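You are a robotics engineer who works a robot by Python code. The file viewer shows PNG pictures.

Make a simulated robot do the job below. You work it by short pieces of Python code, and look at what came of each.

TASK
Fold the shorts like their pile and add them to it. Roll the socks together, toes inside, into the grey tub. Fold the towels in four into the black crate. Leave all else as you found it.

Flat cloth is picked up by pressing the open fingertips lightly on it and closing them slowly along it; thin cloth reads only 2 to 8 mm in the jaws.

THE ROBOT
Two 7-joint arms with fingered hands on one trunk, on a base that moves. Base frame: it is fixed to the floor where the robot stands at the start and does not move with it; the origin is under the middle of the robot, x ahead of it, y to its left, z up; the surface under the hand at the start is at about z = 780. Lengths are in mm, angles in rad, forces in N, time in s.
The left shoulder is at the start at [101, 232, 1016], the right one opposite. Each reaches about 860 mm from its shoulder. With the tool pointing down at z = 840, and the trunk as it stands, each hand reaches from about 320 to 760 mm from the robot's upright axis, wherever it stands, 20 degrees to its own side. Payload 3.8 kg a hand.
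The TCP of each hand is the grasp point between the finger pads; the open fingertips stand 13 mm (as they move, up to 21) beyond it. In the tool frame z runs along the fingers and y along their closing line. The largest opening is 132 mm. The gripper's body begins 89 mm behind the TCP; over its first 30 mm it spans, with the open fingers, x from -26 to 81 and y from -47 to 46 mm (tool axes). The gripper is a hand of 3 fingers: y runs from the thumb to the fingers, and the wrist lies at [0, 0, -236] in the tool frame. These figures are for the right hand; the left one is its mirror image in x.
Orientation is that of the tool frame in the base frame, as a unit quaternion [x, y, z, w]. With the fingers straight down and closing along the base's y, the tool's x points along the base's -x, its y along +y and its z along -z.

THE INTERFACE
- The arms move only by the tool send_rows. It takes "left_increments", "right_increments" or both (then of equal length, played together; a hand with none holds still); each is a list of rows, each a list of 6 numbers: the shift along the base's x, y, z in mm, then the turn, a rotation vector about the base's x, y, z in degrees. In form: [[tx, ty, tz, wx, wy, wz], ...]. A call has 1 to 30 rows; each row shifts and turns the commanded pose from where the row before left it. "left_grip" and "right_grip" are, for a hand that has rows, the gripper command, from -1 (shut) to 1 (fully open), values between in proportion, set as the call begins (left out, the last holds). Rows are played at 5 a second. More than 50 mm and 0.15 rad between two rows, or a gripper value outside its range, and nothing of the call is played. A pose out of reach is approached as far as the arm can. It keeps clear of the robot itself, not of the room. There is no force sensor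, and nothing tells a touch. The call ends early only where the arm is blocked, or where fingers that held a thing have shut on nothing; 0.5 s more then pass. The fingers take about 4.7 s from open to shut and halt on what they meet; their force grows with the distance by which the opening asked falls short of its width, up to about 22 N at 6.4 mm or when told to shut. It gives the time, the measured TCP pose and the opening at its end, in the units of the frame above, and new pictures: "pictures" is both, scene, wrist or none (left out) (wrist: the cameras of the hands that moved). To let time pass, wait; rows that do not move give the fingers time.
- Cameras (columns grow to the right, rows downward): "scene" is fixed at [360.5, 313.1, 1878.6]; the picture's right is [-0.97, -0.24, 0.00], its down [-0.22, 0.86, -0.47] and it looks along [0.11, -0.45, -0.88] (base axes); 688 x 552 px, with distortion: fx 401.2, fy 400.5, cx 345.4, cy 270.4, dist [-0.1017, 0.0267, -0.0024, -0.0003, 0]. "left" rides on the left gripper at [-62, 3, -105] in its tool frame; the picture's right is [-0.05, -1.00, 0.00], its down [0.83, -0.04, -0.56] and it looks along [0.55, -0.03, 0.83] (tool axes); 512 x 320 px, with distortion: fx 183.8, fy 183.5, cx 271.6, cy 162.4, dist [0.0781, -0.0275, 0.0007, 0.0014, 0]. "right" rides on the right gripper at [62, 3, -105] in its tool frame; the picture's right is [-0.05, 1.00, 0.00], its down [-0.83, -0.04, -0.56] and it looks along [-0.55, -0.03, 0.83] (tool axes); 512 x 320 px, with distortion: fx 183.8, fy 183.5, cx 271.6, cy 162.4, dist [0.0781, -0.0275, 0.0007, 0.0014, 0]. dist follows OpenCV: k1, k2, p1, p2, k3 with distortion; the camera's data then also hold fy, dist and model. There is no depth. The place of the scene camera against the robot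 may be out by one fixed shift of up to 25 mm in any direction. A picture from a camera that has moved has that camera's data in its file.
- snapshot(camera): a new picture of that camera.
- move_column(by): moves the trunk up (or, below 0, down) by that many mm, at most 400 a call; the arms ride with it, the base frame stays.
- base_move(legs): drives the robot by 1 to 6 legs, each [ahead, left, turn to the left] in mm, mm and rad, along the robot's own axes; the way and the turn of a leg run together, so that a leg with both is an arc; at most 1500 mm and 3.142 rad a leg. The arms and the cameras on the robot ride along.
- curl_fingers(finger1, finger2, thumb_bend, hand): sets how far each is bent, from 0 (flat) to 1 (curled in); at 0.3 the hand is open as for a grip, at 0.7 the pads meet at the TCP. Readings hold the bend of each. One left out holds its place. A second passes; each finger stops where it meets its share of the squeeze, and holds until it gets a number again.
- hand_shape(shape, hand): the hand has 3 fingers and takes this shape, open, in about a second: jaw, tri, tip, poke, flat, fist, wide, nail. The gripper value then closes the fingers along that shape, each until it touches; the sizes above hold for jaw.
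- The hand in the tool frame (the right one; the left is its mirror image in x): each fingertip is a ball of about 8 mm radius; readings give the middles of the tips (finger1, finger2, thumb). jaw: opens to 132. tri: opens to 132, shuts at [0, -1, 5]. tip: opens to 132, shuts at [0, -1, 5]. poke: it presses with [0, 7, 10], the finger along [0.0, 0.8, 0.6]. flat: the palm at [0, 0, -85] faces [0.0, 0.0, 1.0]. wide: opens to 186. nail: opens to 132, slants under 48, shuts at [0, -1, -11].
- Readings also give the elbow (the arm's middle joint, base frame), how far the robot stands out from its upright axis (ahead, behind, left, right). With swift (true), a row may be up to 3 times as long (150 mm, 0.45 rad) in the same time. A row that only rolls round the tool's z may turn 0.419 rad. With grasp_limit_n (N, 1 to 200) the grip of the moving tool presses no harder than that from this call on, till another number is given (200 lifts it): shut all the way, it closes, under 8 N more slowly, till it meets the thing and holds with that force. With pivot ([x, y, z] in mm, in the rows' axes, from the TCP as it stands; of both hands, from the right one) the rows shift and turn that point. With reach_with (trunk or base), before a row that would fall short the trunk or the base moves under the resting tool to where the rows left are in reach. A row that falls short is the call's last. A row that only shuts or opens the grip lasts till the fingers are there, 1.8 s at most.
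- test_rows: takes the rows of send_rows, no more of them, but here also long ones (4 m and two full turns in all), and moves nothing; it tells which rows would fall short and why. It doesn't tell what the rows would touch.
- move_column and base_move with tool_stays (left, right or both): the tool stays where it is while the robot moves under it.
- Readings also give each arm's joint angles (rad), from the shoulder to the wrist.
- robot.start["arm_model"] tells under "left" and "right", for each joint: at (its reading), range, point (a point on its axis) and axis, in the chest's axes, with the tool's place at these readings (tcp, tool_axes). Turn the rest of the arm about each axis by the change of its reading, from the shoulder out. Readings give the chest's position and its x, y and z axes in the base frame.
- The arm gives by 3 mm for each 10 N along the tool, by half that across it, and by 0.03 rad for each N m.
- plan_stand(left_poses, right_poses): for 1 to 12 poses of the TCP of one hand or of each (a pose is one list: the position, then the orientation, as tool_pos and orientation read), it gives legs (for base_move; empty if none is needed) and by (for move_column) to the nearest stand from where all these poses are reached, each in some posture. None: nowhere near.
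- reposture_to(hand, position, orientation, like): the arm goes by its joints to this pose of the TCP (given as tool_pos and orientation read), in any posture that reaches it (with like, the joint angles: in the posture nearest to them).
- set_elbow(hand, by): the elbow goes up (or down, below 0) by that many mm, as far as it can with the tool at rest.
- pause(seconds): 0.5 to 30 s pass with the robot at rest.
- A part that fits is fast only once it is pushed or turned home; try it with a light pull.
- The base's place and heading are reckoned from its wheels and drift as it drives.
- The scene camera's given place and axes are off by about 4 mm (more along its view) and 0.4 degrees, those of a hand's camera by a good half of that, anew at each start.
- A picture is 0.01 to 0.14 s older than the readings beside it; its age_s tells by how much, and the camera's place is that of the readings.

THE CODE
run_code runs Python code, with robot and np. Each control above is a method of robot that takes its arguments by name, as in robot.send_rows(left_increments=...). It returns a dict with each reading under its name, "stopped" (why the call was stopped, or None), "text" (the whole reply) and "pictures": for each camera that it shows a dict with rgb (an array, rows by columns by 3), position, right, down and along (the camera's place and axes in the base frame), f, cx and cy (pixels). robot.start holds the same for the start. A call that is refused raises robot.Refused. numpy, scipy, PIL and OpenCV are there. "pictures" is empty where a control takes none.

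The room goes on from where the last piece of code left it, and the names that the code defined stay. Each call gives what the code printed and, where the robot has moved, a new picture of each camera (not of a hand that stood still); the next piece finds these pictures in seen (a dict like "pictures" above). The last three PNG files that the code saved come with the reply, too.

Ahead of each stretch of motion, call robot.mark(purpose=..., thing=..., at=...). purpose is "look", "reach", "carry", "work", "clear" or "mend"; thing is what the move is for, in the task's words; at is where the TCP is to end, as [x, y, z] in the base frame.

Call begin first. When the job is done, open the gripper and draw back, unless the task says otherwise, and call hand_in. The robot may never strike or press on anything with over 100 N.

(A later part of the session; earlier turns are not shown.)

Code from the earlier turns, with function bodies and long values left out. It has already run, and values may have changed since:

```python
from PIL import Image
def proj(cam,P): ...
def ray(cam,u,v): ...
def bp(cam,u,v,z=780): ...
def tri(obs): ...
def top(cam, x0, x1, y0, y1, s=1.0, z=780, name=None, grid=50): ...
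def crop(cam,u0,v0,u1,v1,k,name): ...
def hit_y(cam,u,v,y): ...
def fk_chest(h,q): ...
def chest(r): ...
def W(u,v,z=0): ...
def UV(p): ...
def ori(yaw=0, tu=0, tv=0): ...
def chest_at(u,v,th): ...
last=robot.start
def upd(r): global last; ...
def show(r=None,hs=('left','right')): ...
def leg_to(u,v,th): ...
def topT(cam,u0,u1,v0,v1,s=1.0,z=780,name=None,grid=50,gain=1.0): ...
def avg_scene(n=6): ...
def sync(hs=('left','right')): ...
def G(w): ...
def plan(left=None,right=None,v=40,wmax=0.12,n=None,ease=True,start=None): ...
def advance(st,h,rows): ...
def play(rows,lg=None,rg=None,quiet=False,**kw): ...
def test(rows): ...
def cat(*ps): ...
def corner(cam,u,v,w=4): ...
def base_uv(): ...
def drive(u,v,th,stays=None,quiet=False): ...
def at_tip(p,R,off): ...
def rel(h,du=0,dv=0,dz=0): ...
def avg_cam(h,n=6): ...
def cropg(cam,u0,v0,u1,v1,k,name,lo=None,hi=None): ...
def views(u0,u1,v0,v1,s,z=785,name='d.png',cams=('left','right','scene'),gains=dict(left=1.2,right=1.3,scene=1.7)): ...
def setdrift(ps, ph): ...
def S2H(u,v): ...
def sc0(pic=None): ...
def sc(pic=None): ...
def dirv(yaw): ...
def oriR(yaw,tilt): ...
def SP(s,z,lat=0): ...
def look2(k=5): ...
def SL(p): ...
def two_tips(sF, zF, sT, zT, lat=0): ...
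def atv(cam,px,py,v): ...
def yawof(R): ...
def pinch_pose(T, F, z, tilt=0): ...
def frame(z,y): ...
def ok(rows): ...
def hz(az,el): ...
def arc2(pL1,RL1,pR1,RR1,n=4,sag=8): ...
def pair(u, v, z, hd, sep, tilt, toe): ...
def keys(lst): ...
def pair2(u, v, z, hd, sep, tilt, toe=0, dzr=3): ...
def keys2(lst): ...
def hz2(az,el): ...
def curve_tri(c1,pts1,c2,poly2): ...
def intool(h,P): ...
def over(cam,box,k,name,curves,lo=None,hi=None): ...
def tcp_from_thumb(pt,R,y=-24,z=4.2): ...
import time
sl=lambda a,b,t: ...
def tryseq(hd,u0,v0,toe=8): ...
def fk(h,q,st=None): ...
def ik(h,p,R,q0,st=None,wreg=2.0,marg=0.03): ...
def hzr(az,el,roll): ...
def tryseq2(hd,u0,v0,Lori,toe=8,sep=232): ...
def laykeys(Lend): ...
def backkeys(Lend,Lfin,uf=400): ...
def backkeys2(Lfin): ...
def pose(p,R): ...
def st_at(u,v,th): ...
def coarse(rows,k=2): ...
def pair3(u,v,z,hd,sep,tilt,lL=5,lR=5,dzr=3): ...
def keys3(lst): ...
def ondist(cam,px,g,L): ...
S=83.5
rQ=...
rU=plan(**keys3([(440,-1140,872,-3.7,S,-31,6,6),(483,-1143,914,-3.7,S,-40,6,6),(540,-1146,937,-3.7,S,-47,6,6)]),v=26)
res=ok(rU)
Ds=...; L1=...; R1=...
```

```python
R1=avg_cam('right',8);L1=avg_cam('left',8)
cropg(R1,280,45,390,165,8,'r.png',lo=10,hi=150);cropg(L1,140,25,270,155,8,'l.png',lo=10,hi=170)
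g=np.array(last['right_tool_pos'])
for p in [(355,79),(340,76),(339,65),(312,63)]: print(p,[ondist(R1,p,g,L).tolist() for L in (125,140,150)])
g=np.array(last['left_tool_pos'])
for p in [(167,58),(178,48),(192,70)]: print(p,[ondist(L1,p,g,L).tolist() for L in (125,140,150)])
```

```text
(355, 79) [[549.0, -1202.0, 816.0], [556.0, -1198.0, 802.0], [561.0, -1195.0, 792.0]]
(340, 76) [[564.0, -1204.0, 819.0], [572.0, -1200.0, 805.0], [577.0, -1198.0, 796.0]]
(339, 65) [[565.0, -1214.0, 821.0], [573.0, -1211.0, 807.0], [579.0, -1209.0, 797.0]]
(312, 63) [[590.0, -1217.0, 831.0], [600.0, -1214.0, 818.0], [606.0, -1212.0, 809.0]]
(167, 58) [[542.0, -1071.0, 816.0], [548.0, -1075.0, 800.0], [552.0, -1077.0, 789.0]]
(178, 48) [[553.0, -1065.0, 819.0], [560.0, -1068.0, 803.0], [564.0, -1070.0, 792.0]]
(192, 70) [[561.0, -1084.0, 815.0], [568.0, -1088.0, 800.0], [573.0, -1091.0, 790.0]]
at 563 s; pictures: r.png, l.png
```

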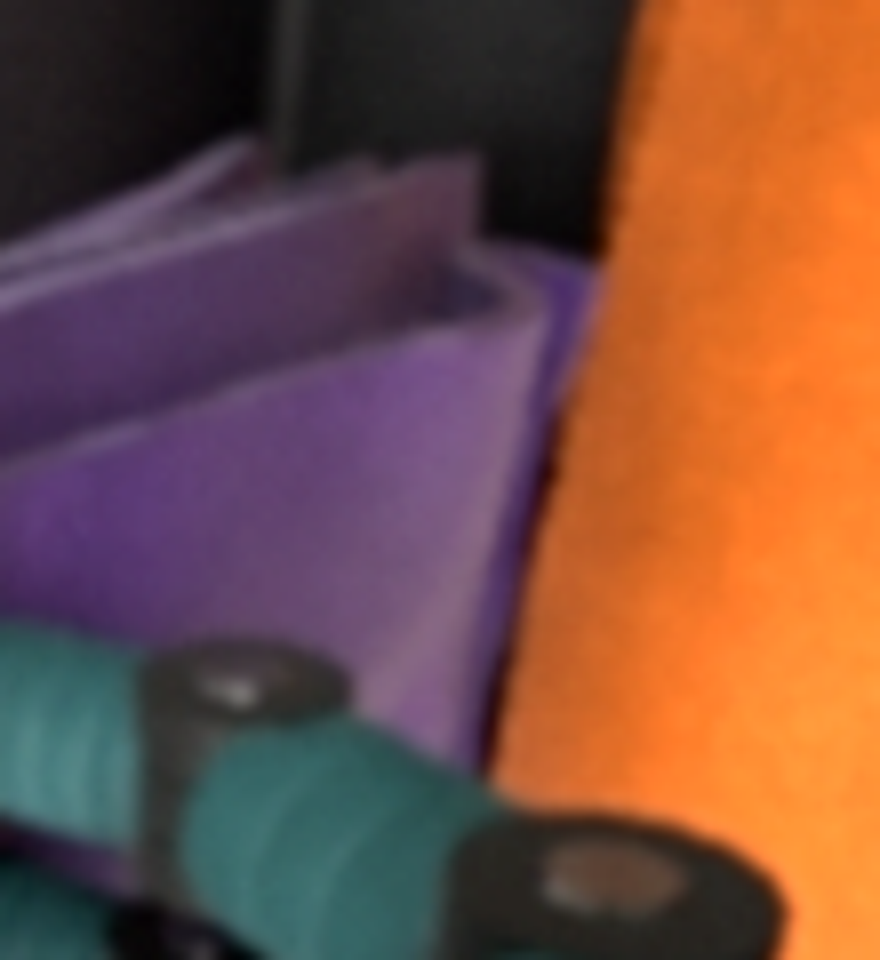

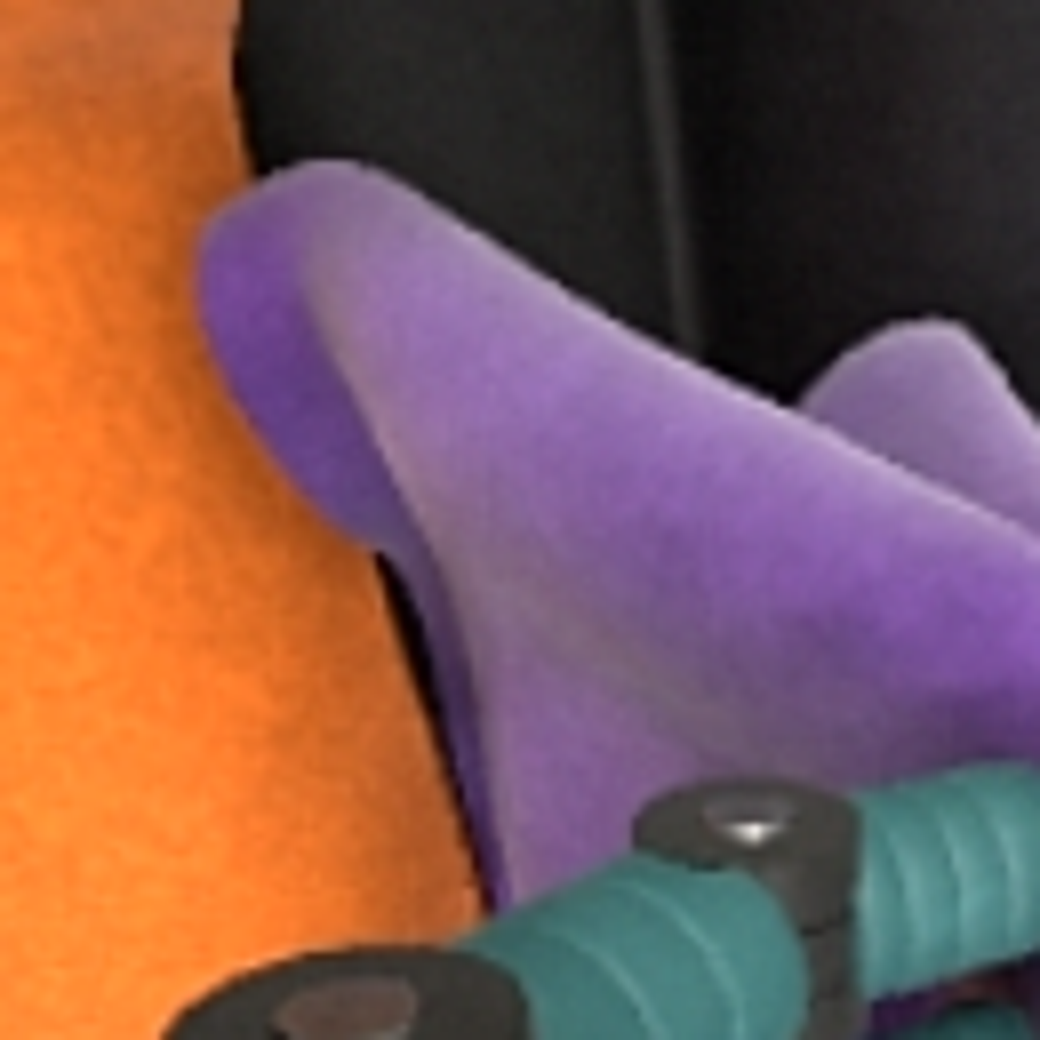

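```python
rU=plan(**keys3([(546,-1146,966,-3.7,S,-47,6,6)]),n=3)
r=play(rU);time.sleep(.7)
R1=avg_cam('right',4);L1=avg_cam('left',4);Ds=avg_scene(6)
cropg(R1,280,45,390,165,8,'r.png',lo=10,hi=150);cropg(L1,130,25,290,155,6,'l.png',lo=10,hi=170);cropg(Ds,260,30,350,105,10,'s0.png',lo=10,hi=160)
```

```text
t=564.0 N=3 left uvz=[  548.2 -1104.6   965.9] err=[-0.5 -0.3 -0.1] [0.1 0.1 0.1] w=3.3 q=[ 2.5   0.6  -1.76  1.04 -1.73  0.96  1.1 ] tips=[[-11.5, 4.8, 3.6], [12.2, 5.1, 4.7], [0.3, -12.9, 3.9]]
t=564.0 N=3 right uvz=[  543.5 -1187.4   969.7] err=[0.2 0.2 0.7] [0.1 0.  0.1] w=5.5 q=[ 2.19  0.87 -1.22  1.24  1.13 -1.14 -2.27] tips=[[11.4, 8.4, 4.0], [-11.7, 5.6, 4.0], [0.5, -8.8, 3.3]]
at 566 s; pictures: scene, right, left, r.png, l.png, s0.png
```

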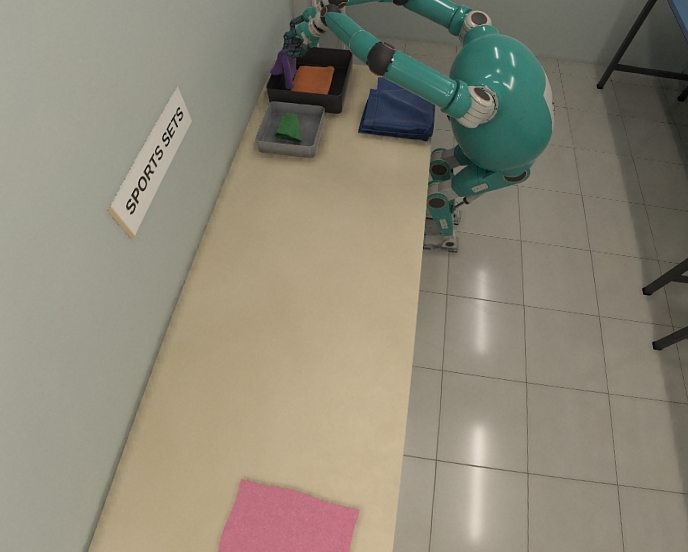

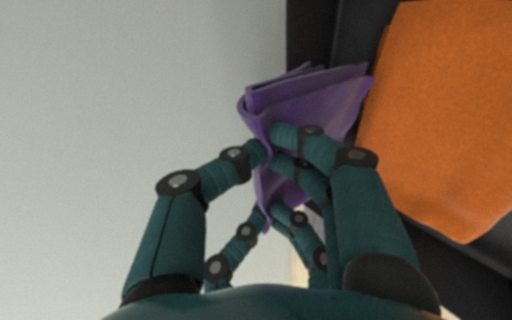

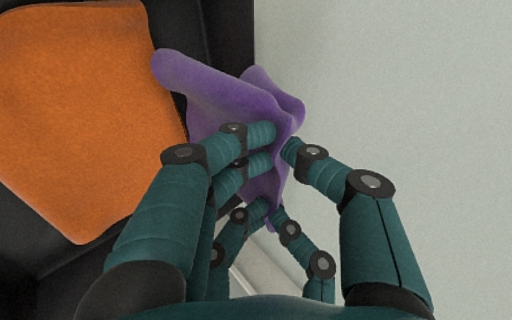

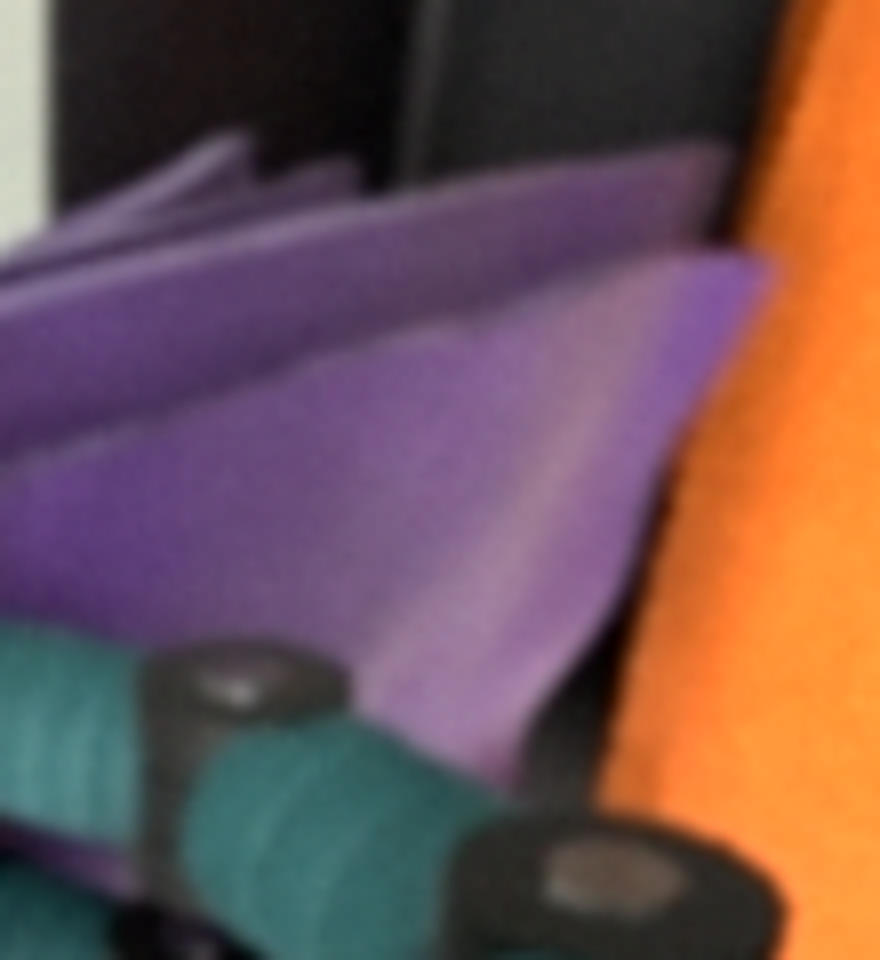

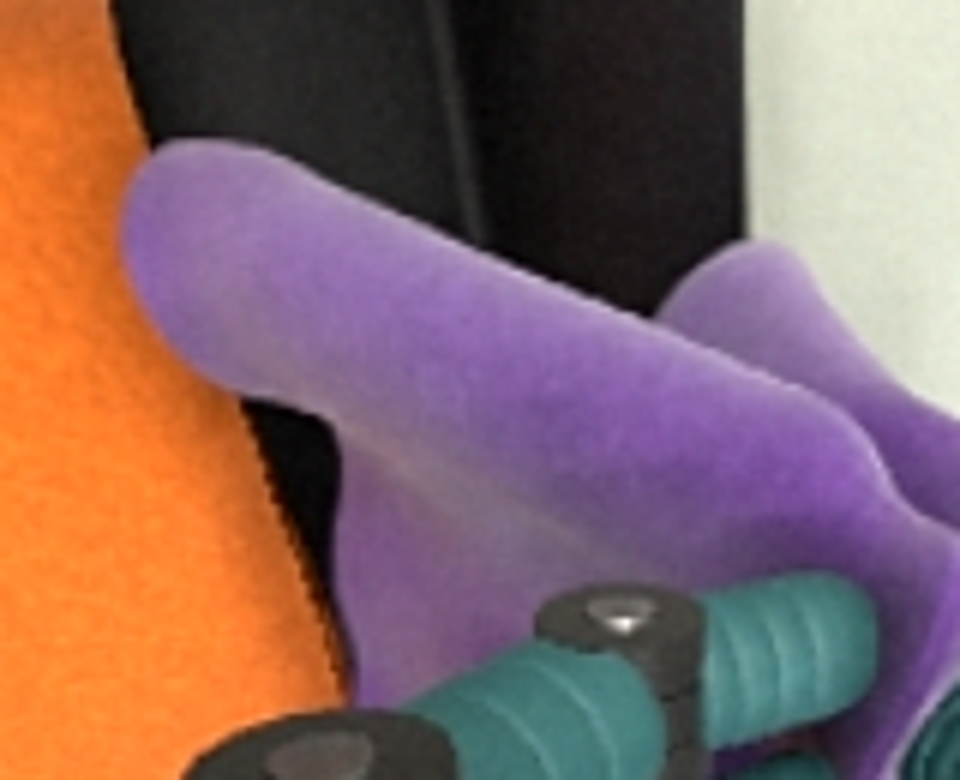

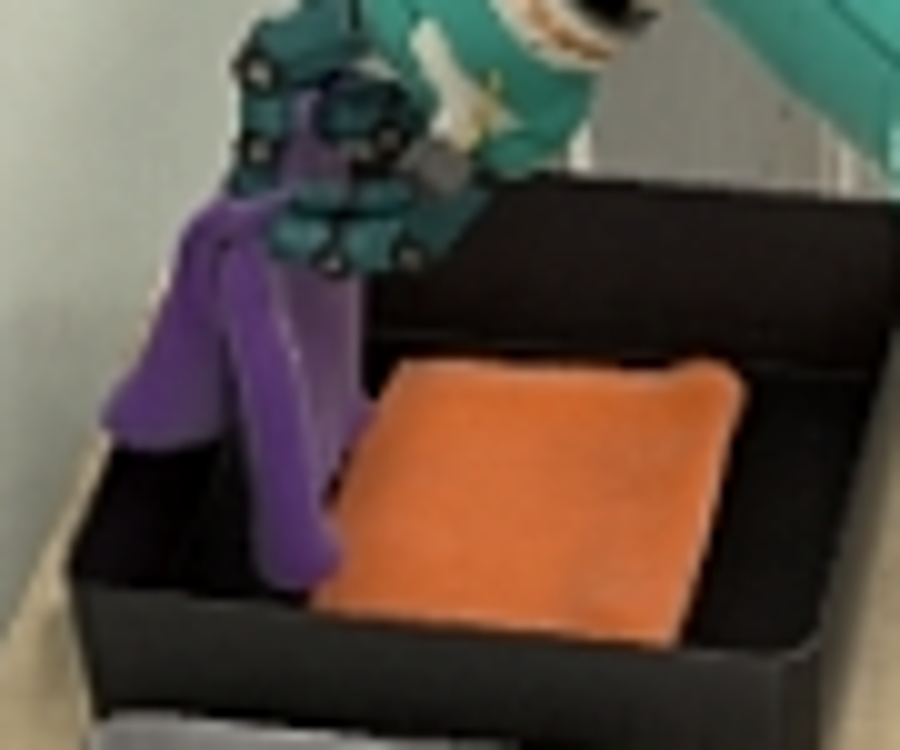

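```python
robot.mark(purpose='carry',thing='towels',at=W(414,-1139,834).tolist())
rQ=plan(**keys3([(549,-1146,957,-3.7,S,-50,6,6),(515,-1144,947,-3.7,S,-52,6,6),(498,-1143,922,-3.7,S,-52,6,6)]),v=16)
res=ok(rQ);print(len(rQ['left']),res)
r=play(rQ);time.sleep(.3)
R1=avg_cam('right',4);L1=avg_cam('left',4);Ds=avg_scene(6)
cropg(R1,200,30,390,190,5,'r.png',lo=10,hi=170);cropg(L1,150,15,330,175,6,'l.png',lo=10,hi=170);cropg(Ds,260,30,350,105,10,'s0.png',lo=10,hi=160)
```

```text
7 ok
t=567.5 N=7 left uvz=[  500.6 -1101.9   922. ] err=[-0.1 -0.6  0. ] [ 0.1 -0.  -0. ] w=3.3 q=[ 2.53  0.7  -1.88  1.44 -2.03  0.93  1.56] tips=[[-12.3, 5.1, 3.0], [12.2, 5.1, 4.7], [0.3, -12.9, 3.9]]
t=567.5 N=7 right uvz=[  495.1 -1183.9   925. ] err=[-0.3  0.7  0. ] [-0.2  0.2  0. ] w=5.5 q=[ 2.09  1.01 -1.28  1.63  0.91 -1.13 -1.96] tips=[[11.4, 8.4, 4.0], [-11.7, 5.6, 4.0], [0.5, -8.8, 3.3]]
at 568 s; pictures: scene, right, left, r.png, l.png, s0.png
```

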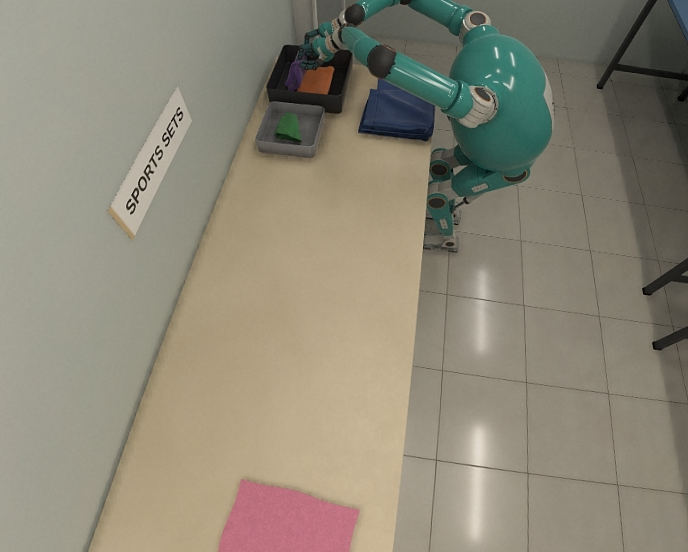

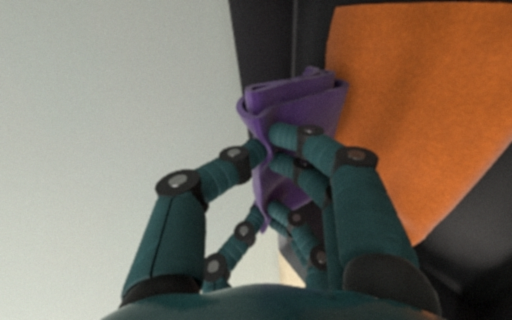

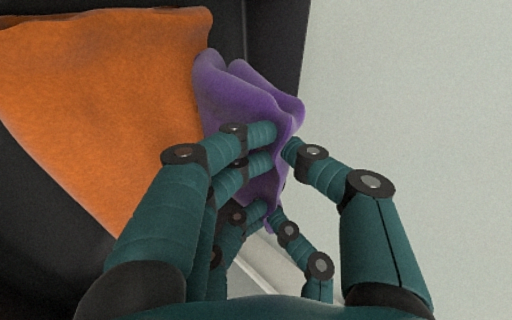

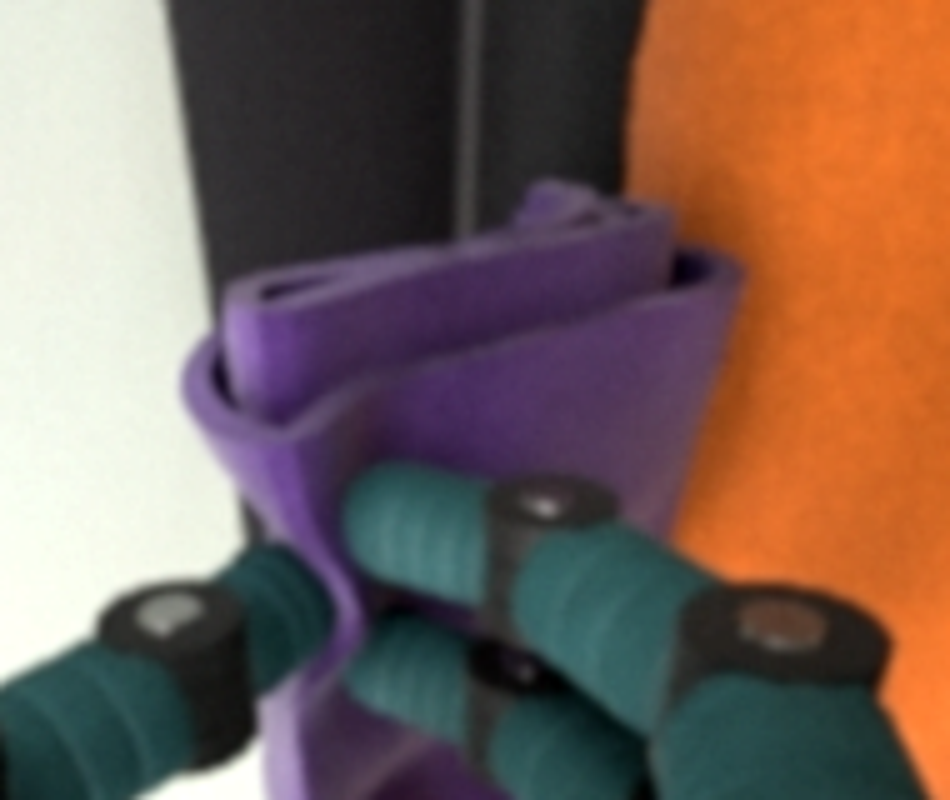

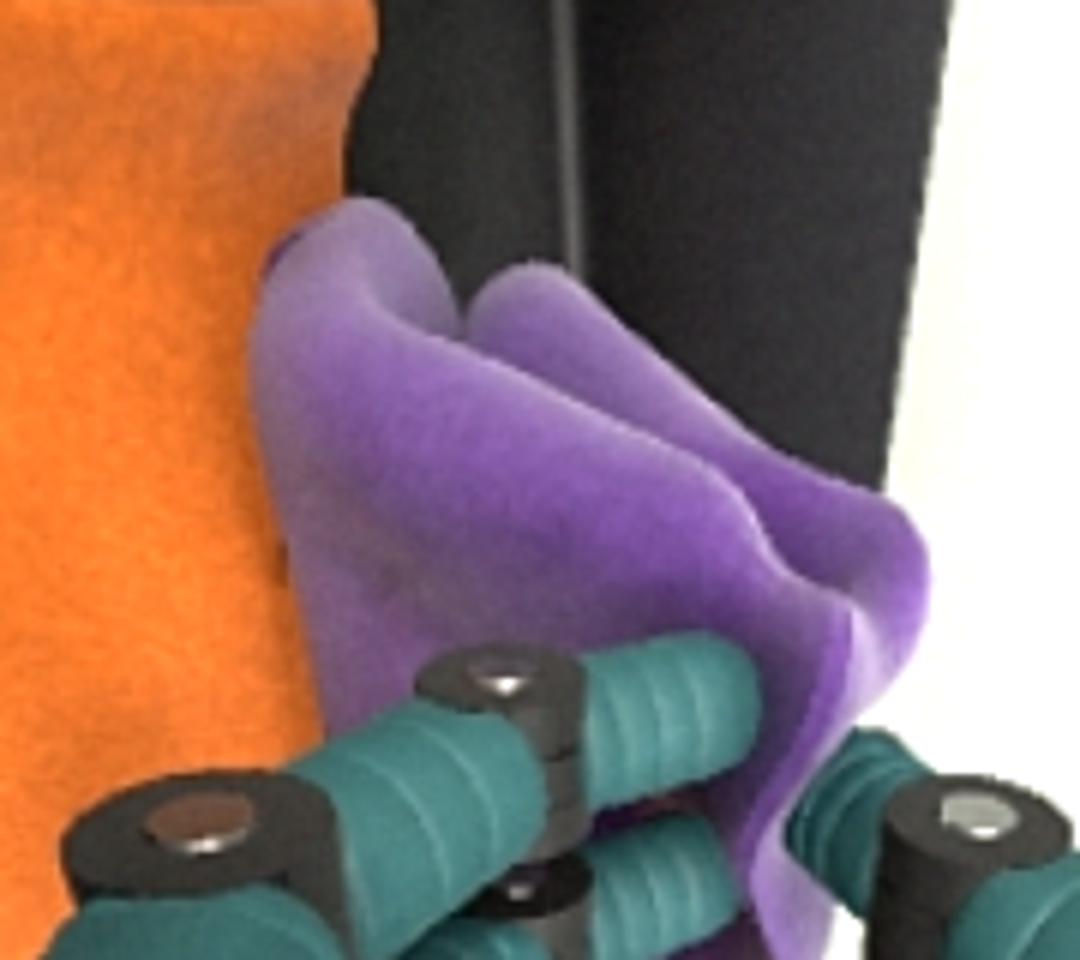

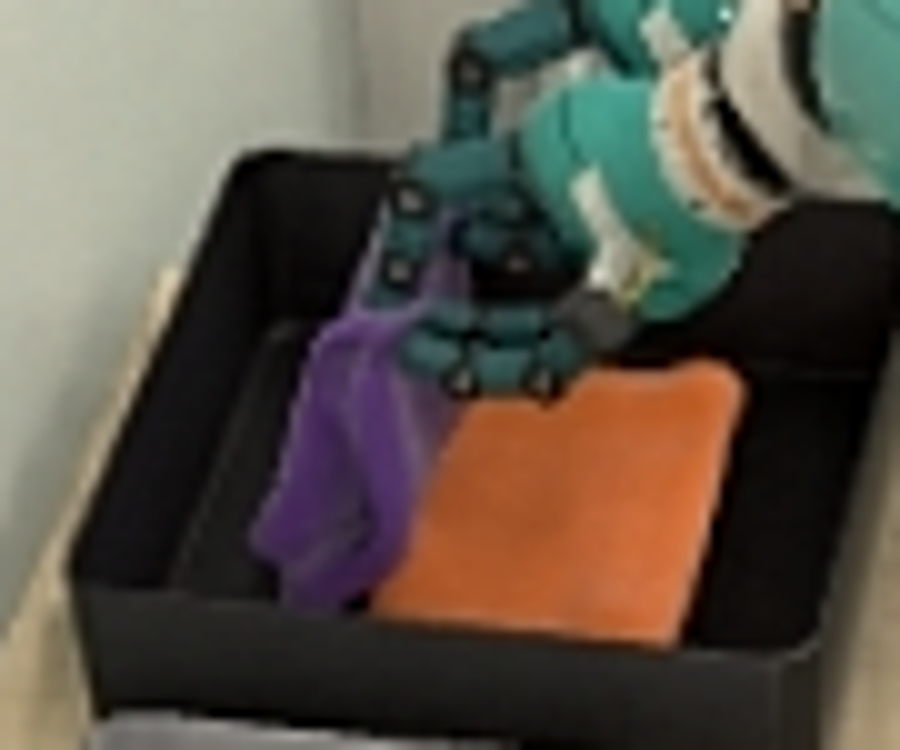

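```python
rQ=plan(**keys3([(483,-1142,890,-3.7,S,-47,6,6),(452,-1141,859,-3.7,S,-38,6,6),(429,-1140,842,-3.7,S,-30,6,6),(416,-1139,835,-3.7,S,-26,6,6)]),v=20)
res=ok(rQ);print(len(rQ['left']),res)
r=play(rQ);time.sleep(.3)
R1=avg_cam('right',4);L1=avg_cam('left',4);Ds=avg_scene(12)
cropg(R1,100,40,330,240,5,'r.png',lo=20,hi=170);cropg(L1,220,30,440,240,5,'l.png',lo=20,hi=170);cropg(Ds,280,55,340,100,16,'s0.png',lo=10,hi=130)
```

```text
8 ok
t=569.7 N=8 left uvz=[  418.2 -1097.8   835.7] err=[-0.5 -0.4  0.7] [-0.  -0.   0.2] w=3.1 q=[ 2.44  0.7  -1.79  1.45 -1.59  1.04  1.33] tips=[[-12.0, 5.9, 4.3], [12.0, 5.1, 5.2], [-0.4, -12.1, 4.0]]
t=569.7 N=8 right uvz=[  413.4 -1179.7   838.5] err=[0.1 0.9 0.5] [-0.2 -0.2  0.1] w=5.3 q=[ 2.04  1.   -1.26  1.64  1.3  -1.3  -2.05] tips=[[11.4, 8.4, 4.0], [-12.0, 6.9, 5.8], [0.3, -9.3, 1.9]]
at 570 s; pictures: scene, right, left, r.png, l.png, s0.png
```

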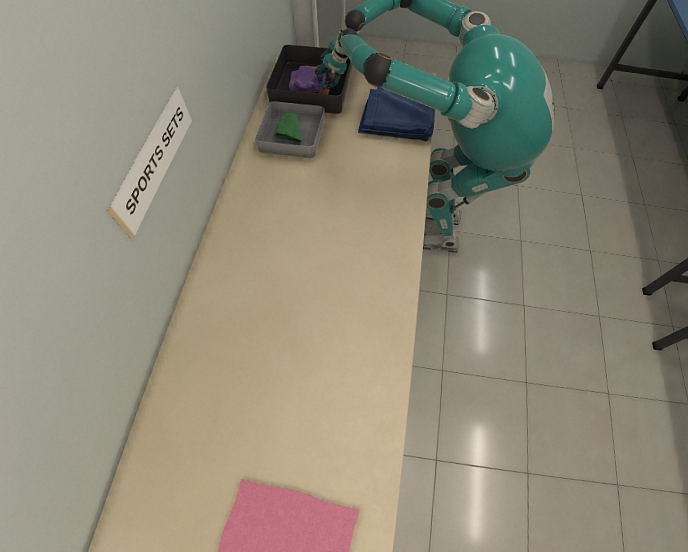

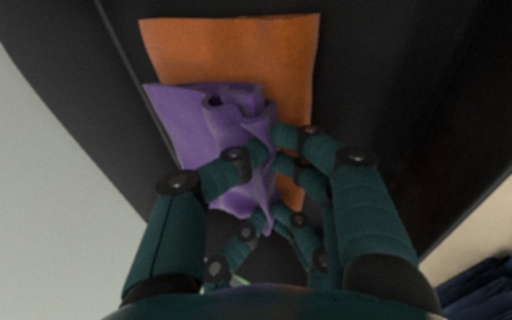

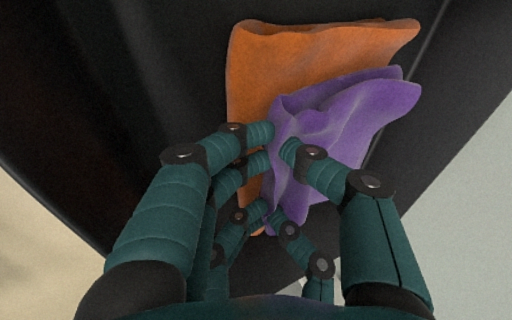

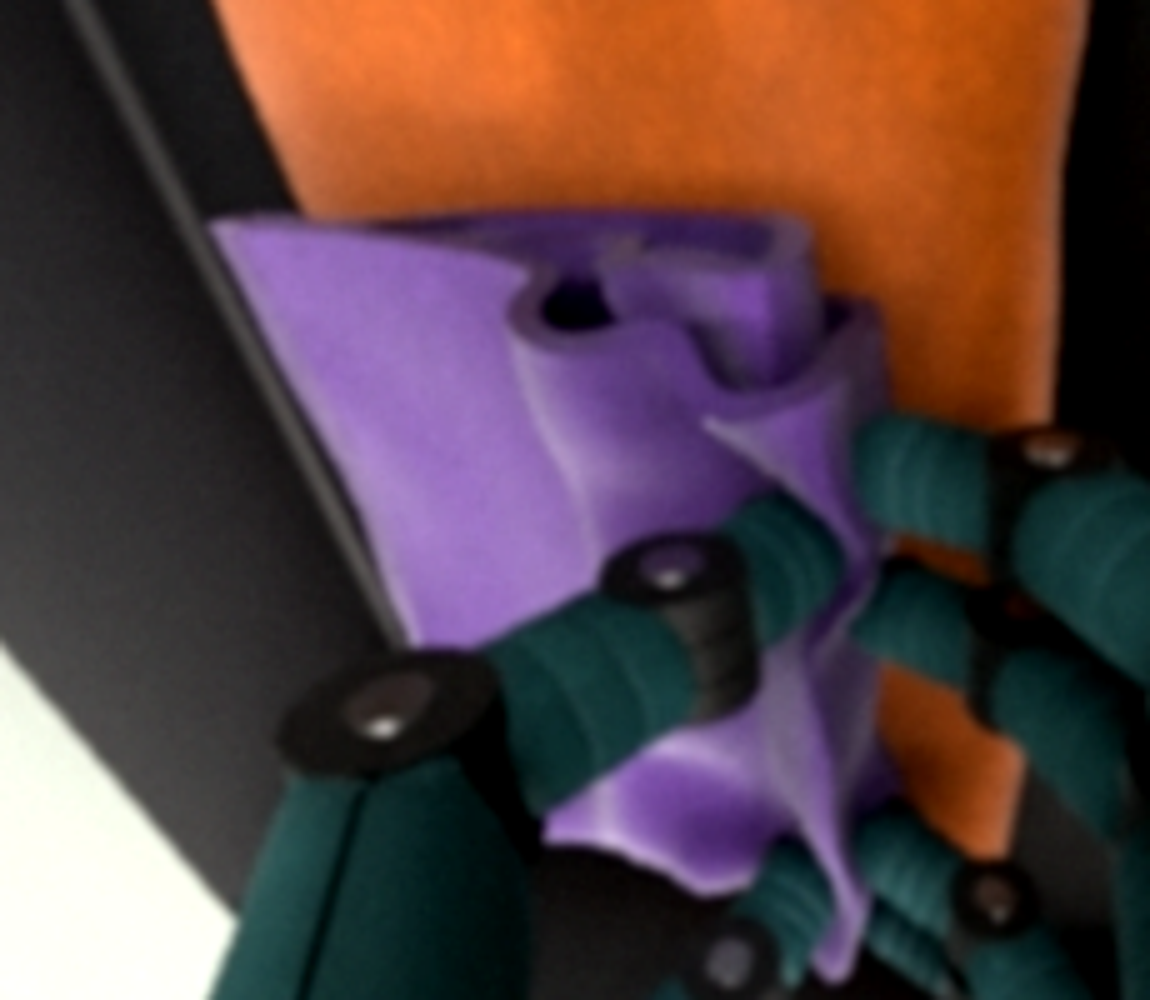

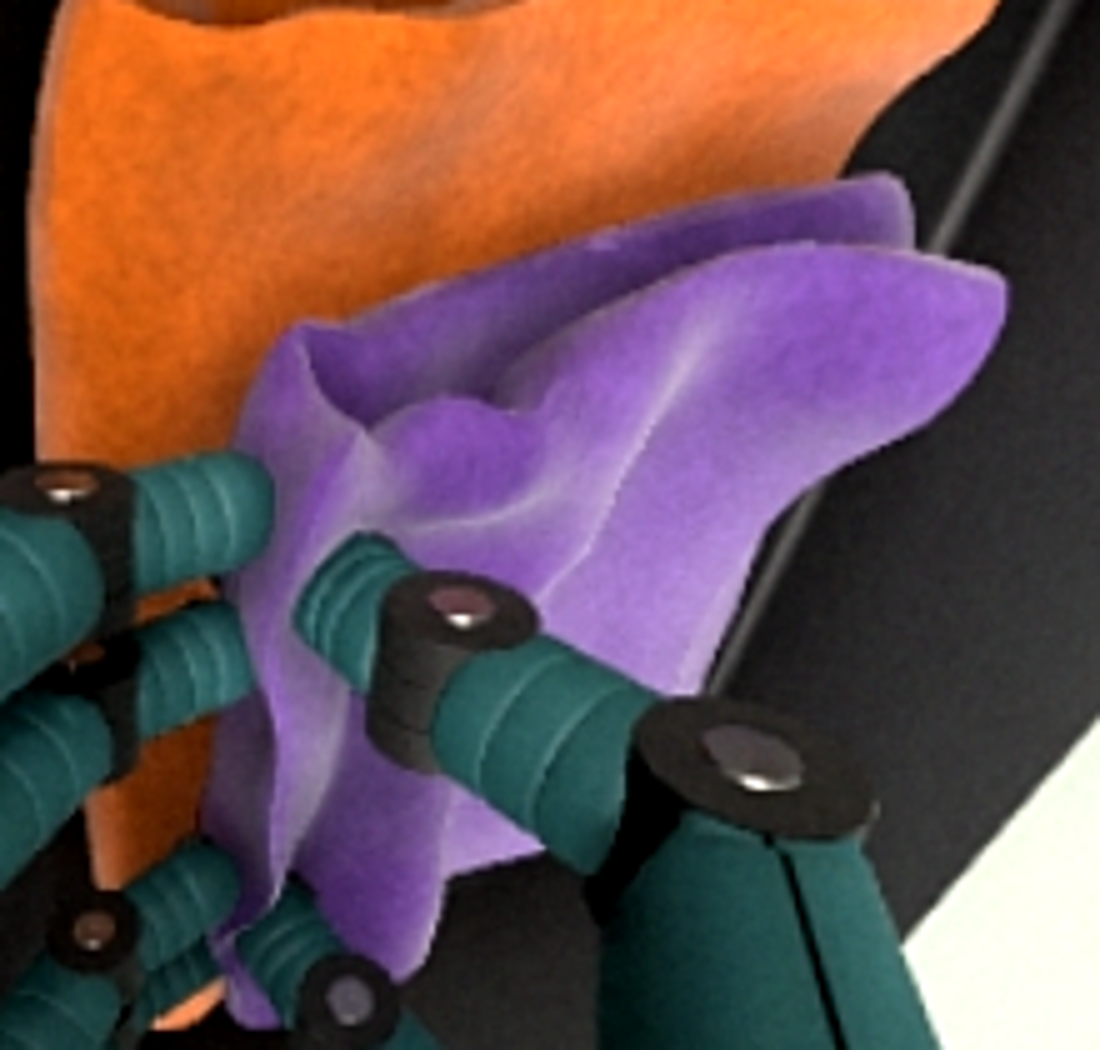

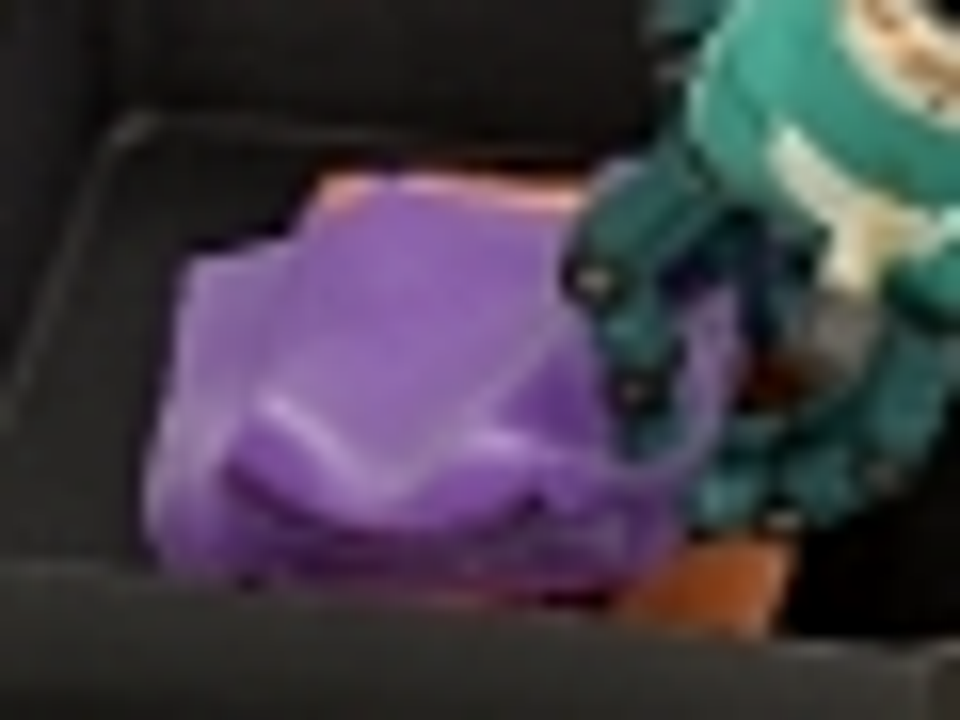

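```python
Ds=avg_scene(30)
def zs(x,y): return (280+x/16-.5,55+y/16-.5)
for name,obs in [('top R corner',[(R1,142.5,84.5),(Ds,*zs(375,185))]),('top R corner alt',[(R1,142.5,84.5),(Ds,*zs(300,240))]),('top R alt2',[(R1,142.5,84.5),(Ds,*zs(192,265))]),
                 ('top tube',[(L1,420,85),(Ds,*zs(228,465))]),('bottom tube',[(L1,399,66),(Ds,*zs(165,555))])]:
    p,e=tri(obs);print(name,UV(p).round(),e)
im=Ds['rgb'][58:98,282:330].astype(float);g=im[...,2]-0.2*im[...,0]
g=np.clip((im.sum(2)-120)/(380-120),0,1)*255
Image.fromarray(g.astype(np.uint8)).resize((48*20,40*20),Image.BICUBIC).save('s0.png')
```

```text
top R corner [  522. -1214.   827.] [5.5, 5.5]
top R corner alt [  544. -1210.   814.] [6.6, 6.6]
top R alt2 [  571. -1206.   803.] [2.5, 2.5]
top tube [  532. -1071.   842.] [0.9, 0.9]
bottom tube [  550. -1069.   812.] [1.7, 1.7]
at 570 s; pictures: s0.png
```

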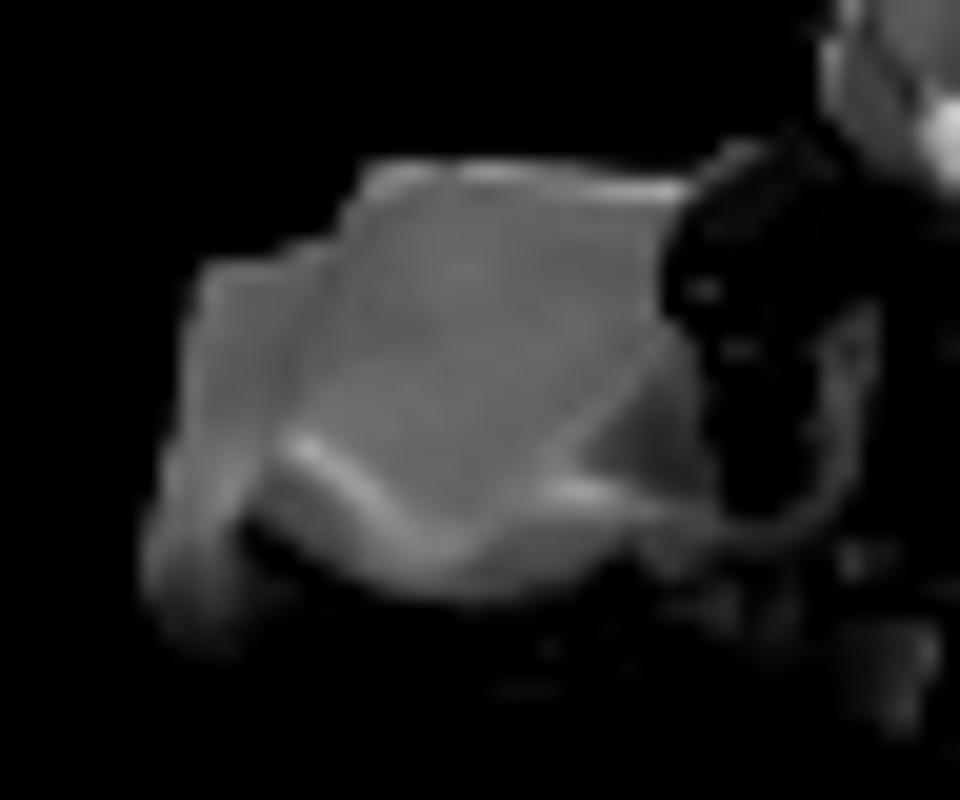

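```python
robot.mark(purpose='mend',thing='towels',at=W(412,-1139,836).tolist())
rU=plan(**keys3([(447,-1140,888,-3.7,S,-33,6,6),(500,-1143,944,-3.7,S,-42,6,6),(537,-1145,970,-3.7,S,-46,6,6)]),v=28)
res=ok(rU);print(len(rU['left']),res)
r=play(rU);time.sleep(1)
R1=avg_cam('right',4);L1=avg_cam('left',4);Ds=avg_scene(6)
cropg(R1,220,30,410,190,5,'r.png',lo=10,hi=170);cropg(L1,130,15,330,175,5,'l.png',lo=10,hi=170);cropg(Ds,260,30,350,105,10,'s0.png',lo=10,hi=160)
```

```text
9 ok
t=572.0 N=9 left uvz=[  539.3 -1103.4   969.4] err=[-0.4 -0.1 -0.6] [-0.2  0.4 -0.1] w=3.3 q=[ 2.52  0.62 -1.77  1.07 -1.7   0.97  1.1 ] tips=[[-12.3, 5.3, 4.3], [12.0, 5.1, 5.2], [0.4, -12.8, 5.0]]
t=572.0 N=9 right uvz=[  533.7 -1186.2   972.3] err=[-0.6  0.4 -0.7] [ 0.1  0.3 -0.1] w=5.1 q=[ 2.21  0.89 -1.24  1.27  1.16 -1.16 -2.25] tips=[[11.4, 8.4, 4.0], [-12.4, 5.6, 5.1], [0.2, -8.8, 2.6]]
at 574 s; pictures: scene, right, left, r.png, l.png, s0.png
```

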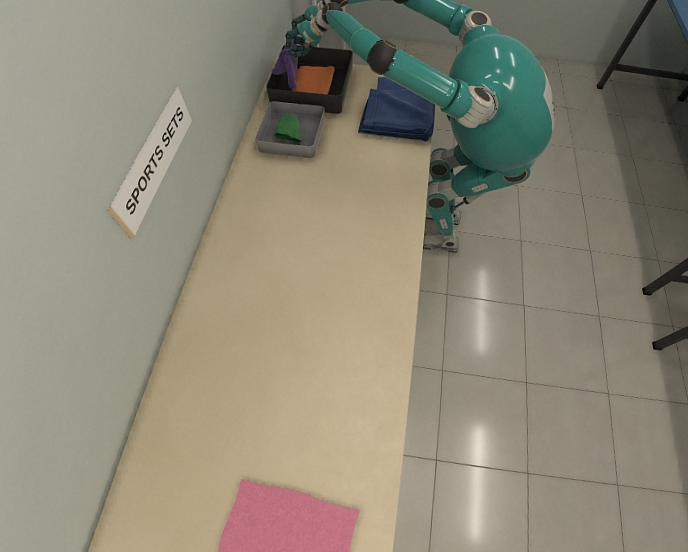

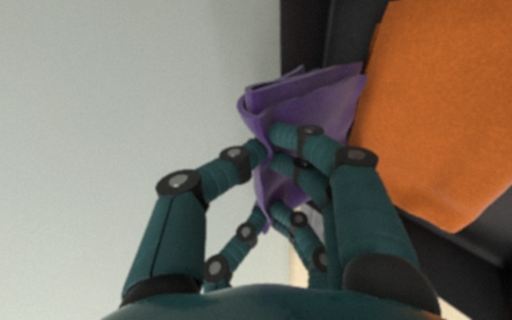

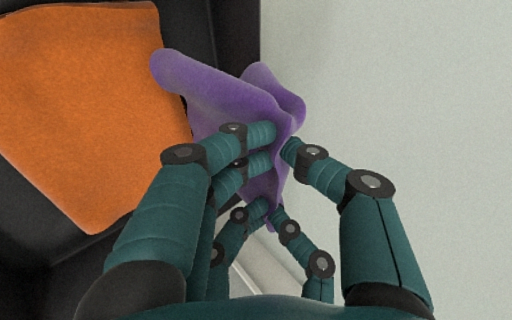

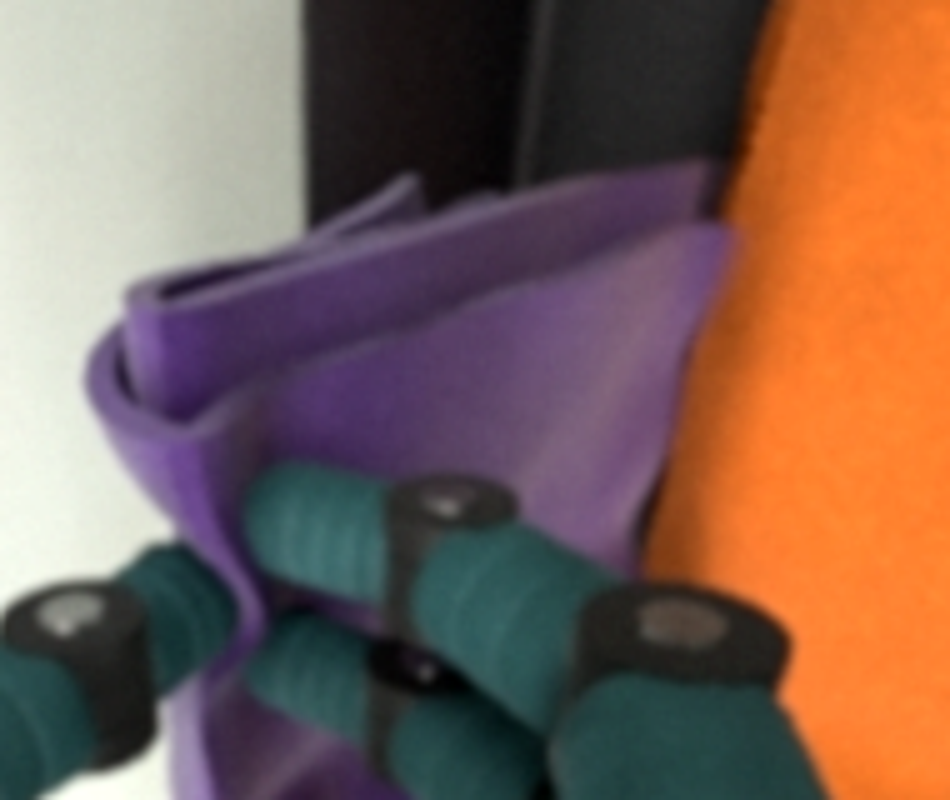

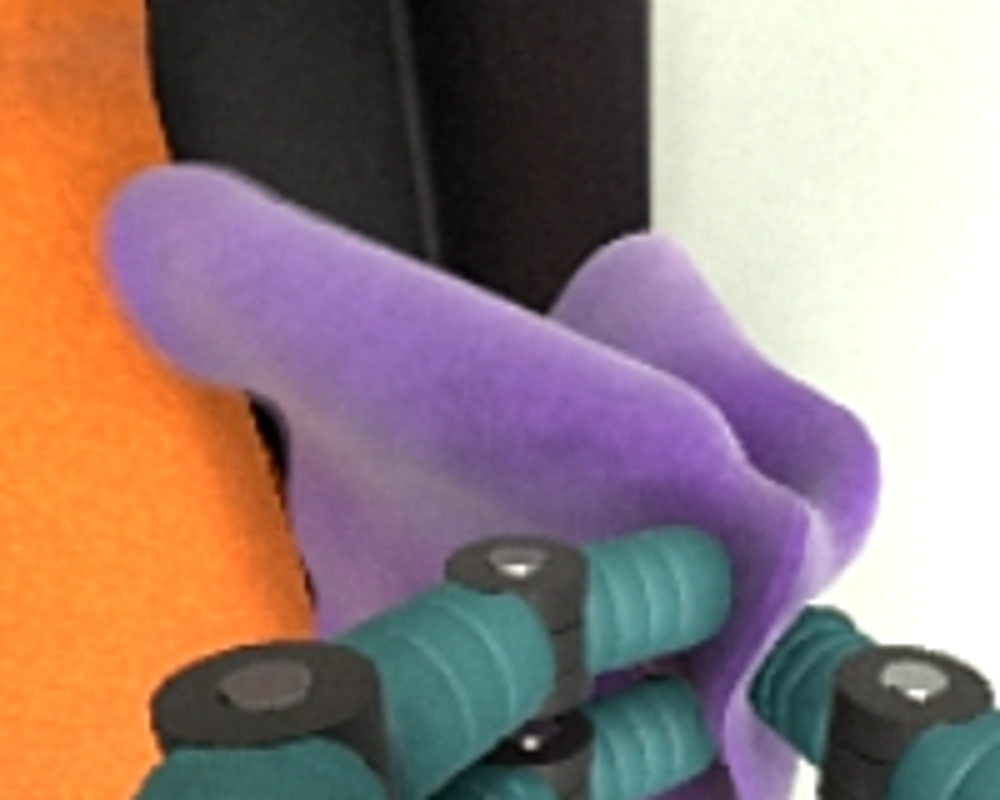

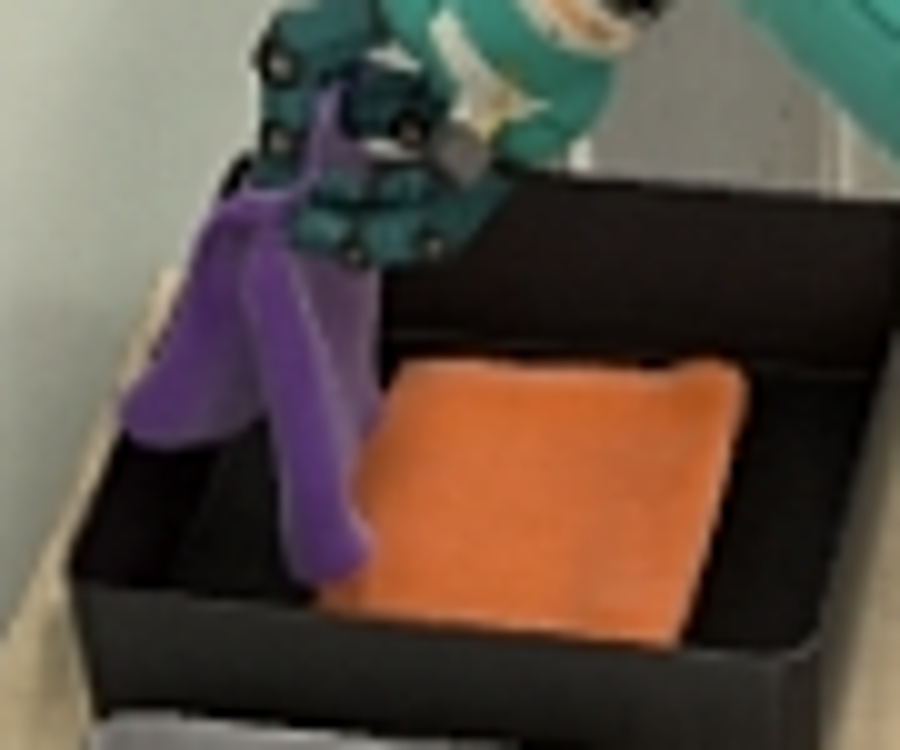

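```python
rQ=plan(**keys3([(534,-1145,956,-3.7,S,-47,6,6),(510,-1144,947,-3.7,S,-49,6,6),(509,-1144,918,-3.7,S,-50,6,6)]),v=14)
res=ok(rQ);print(len(rQ['left']),res)
r=play(rQ);time.sleep(.3)
R1=avg_cam('right',4);L1=avg_cam('left',4);Ds=avg_scene(12)
cropg(R1,220,30,390,170,6,'r.png',lo=10,hi=170);cropg(L1,150,15,330,175,5,'l.png',lo=10,hi=170);cropg(Ds,265,40,335,100,14,'s0.png',lo=10,hi=140)
```

```text
7 ok
t=576.1 N=7 left uvz=[  511.  -1103.2   918. ] err=[-0.7 -0.8  0. ] [-0.   0.2 -0.1] w=3.3 q=[ 2.52  0.68 -1.88  1.36 -1.95  0.91  1.47] tips=[[-12.3, 5.3, 4.3], [11.9, 4.6, 5.2], [0.4, -12.8, 5.0]]
t=576.1 N=7 right uvz=[  505.9 -1185.    920.8] err=[-0.4  0.6 -0.2] [-0.1  0.4  0.1] w=4.8 q=[ 2.09  0.98 -1.26  1.54  0.96 -1.12 -2.03] tips=[[11.4, 8.4, 4.0], [-12.7, 5.3, 4.5], [0.2, -8.8, 2.6]]
at 577 s; pictures: scene, right, left, r.png, l.png, s0.png
```

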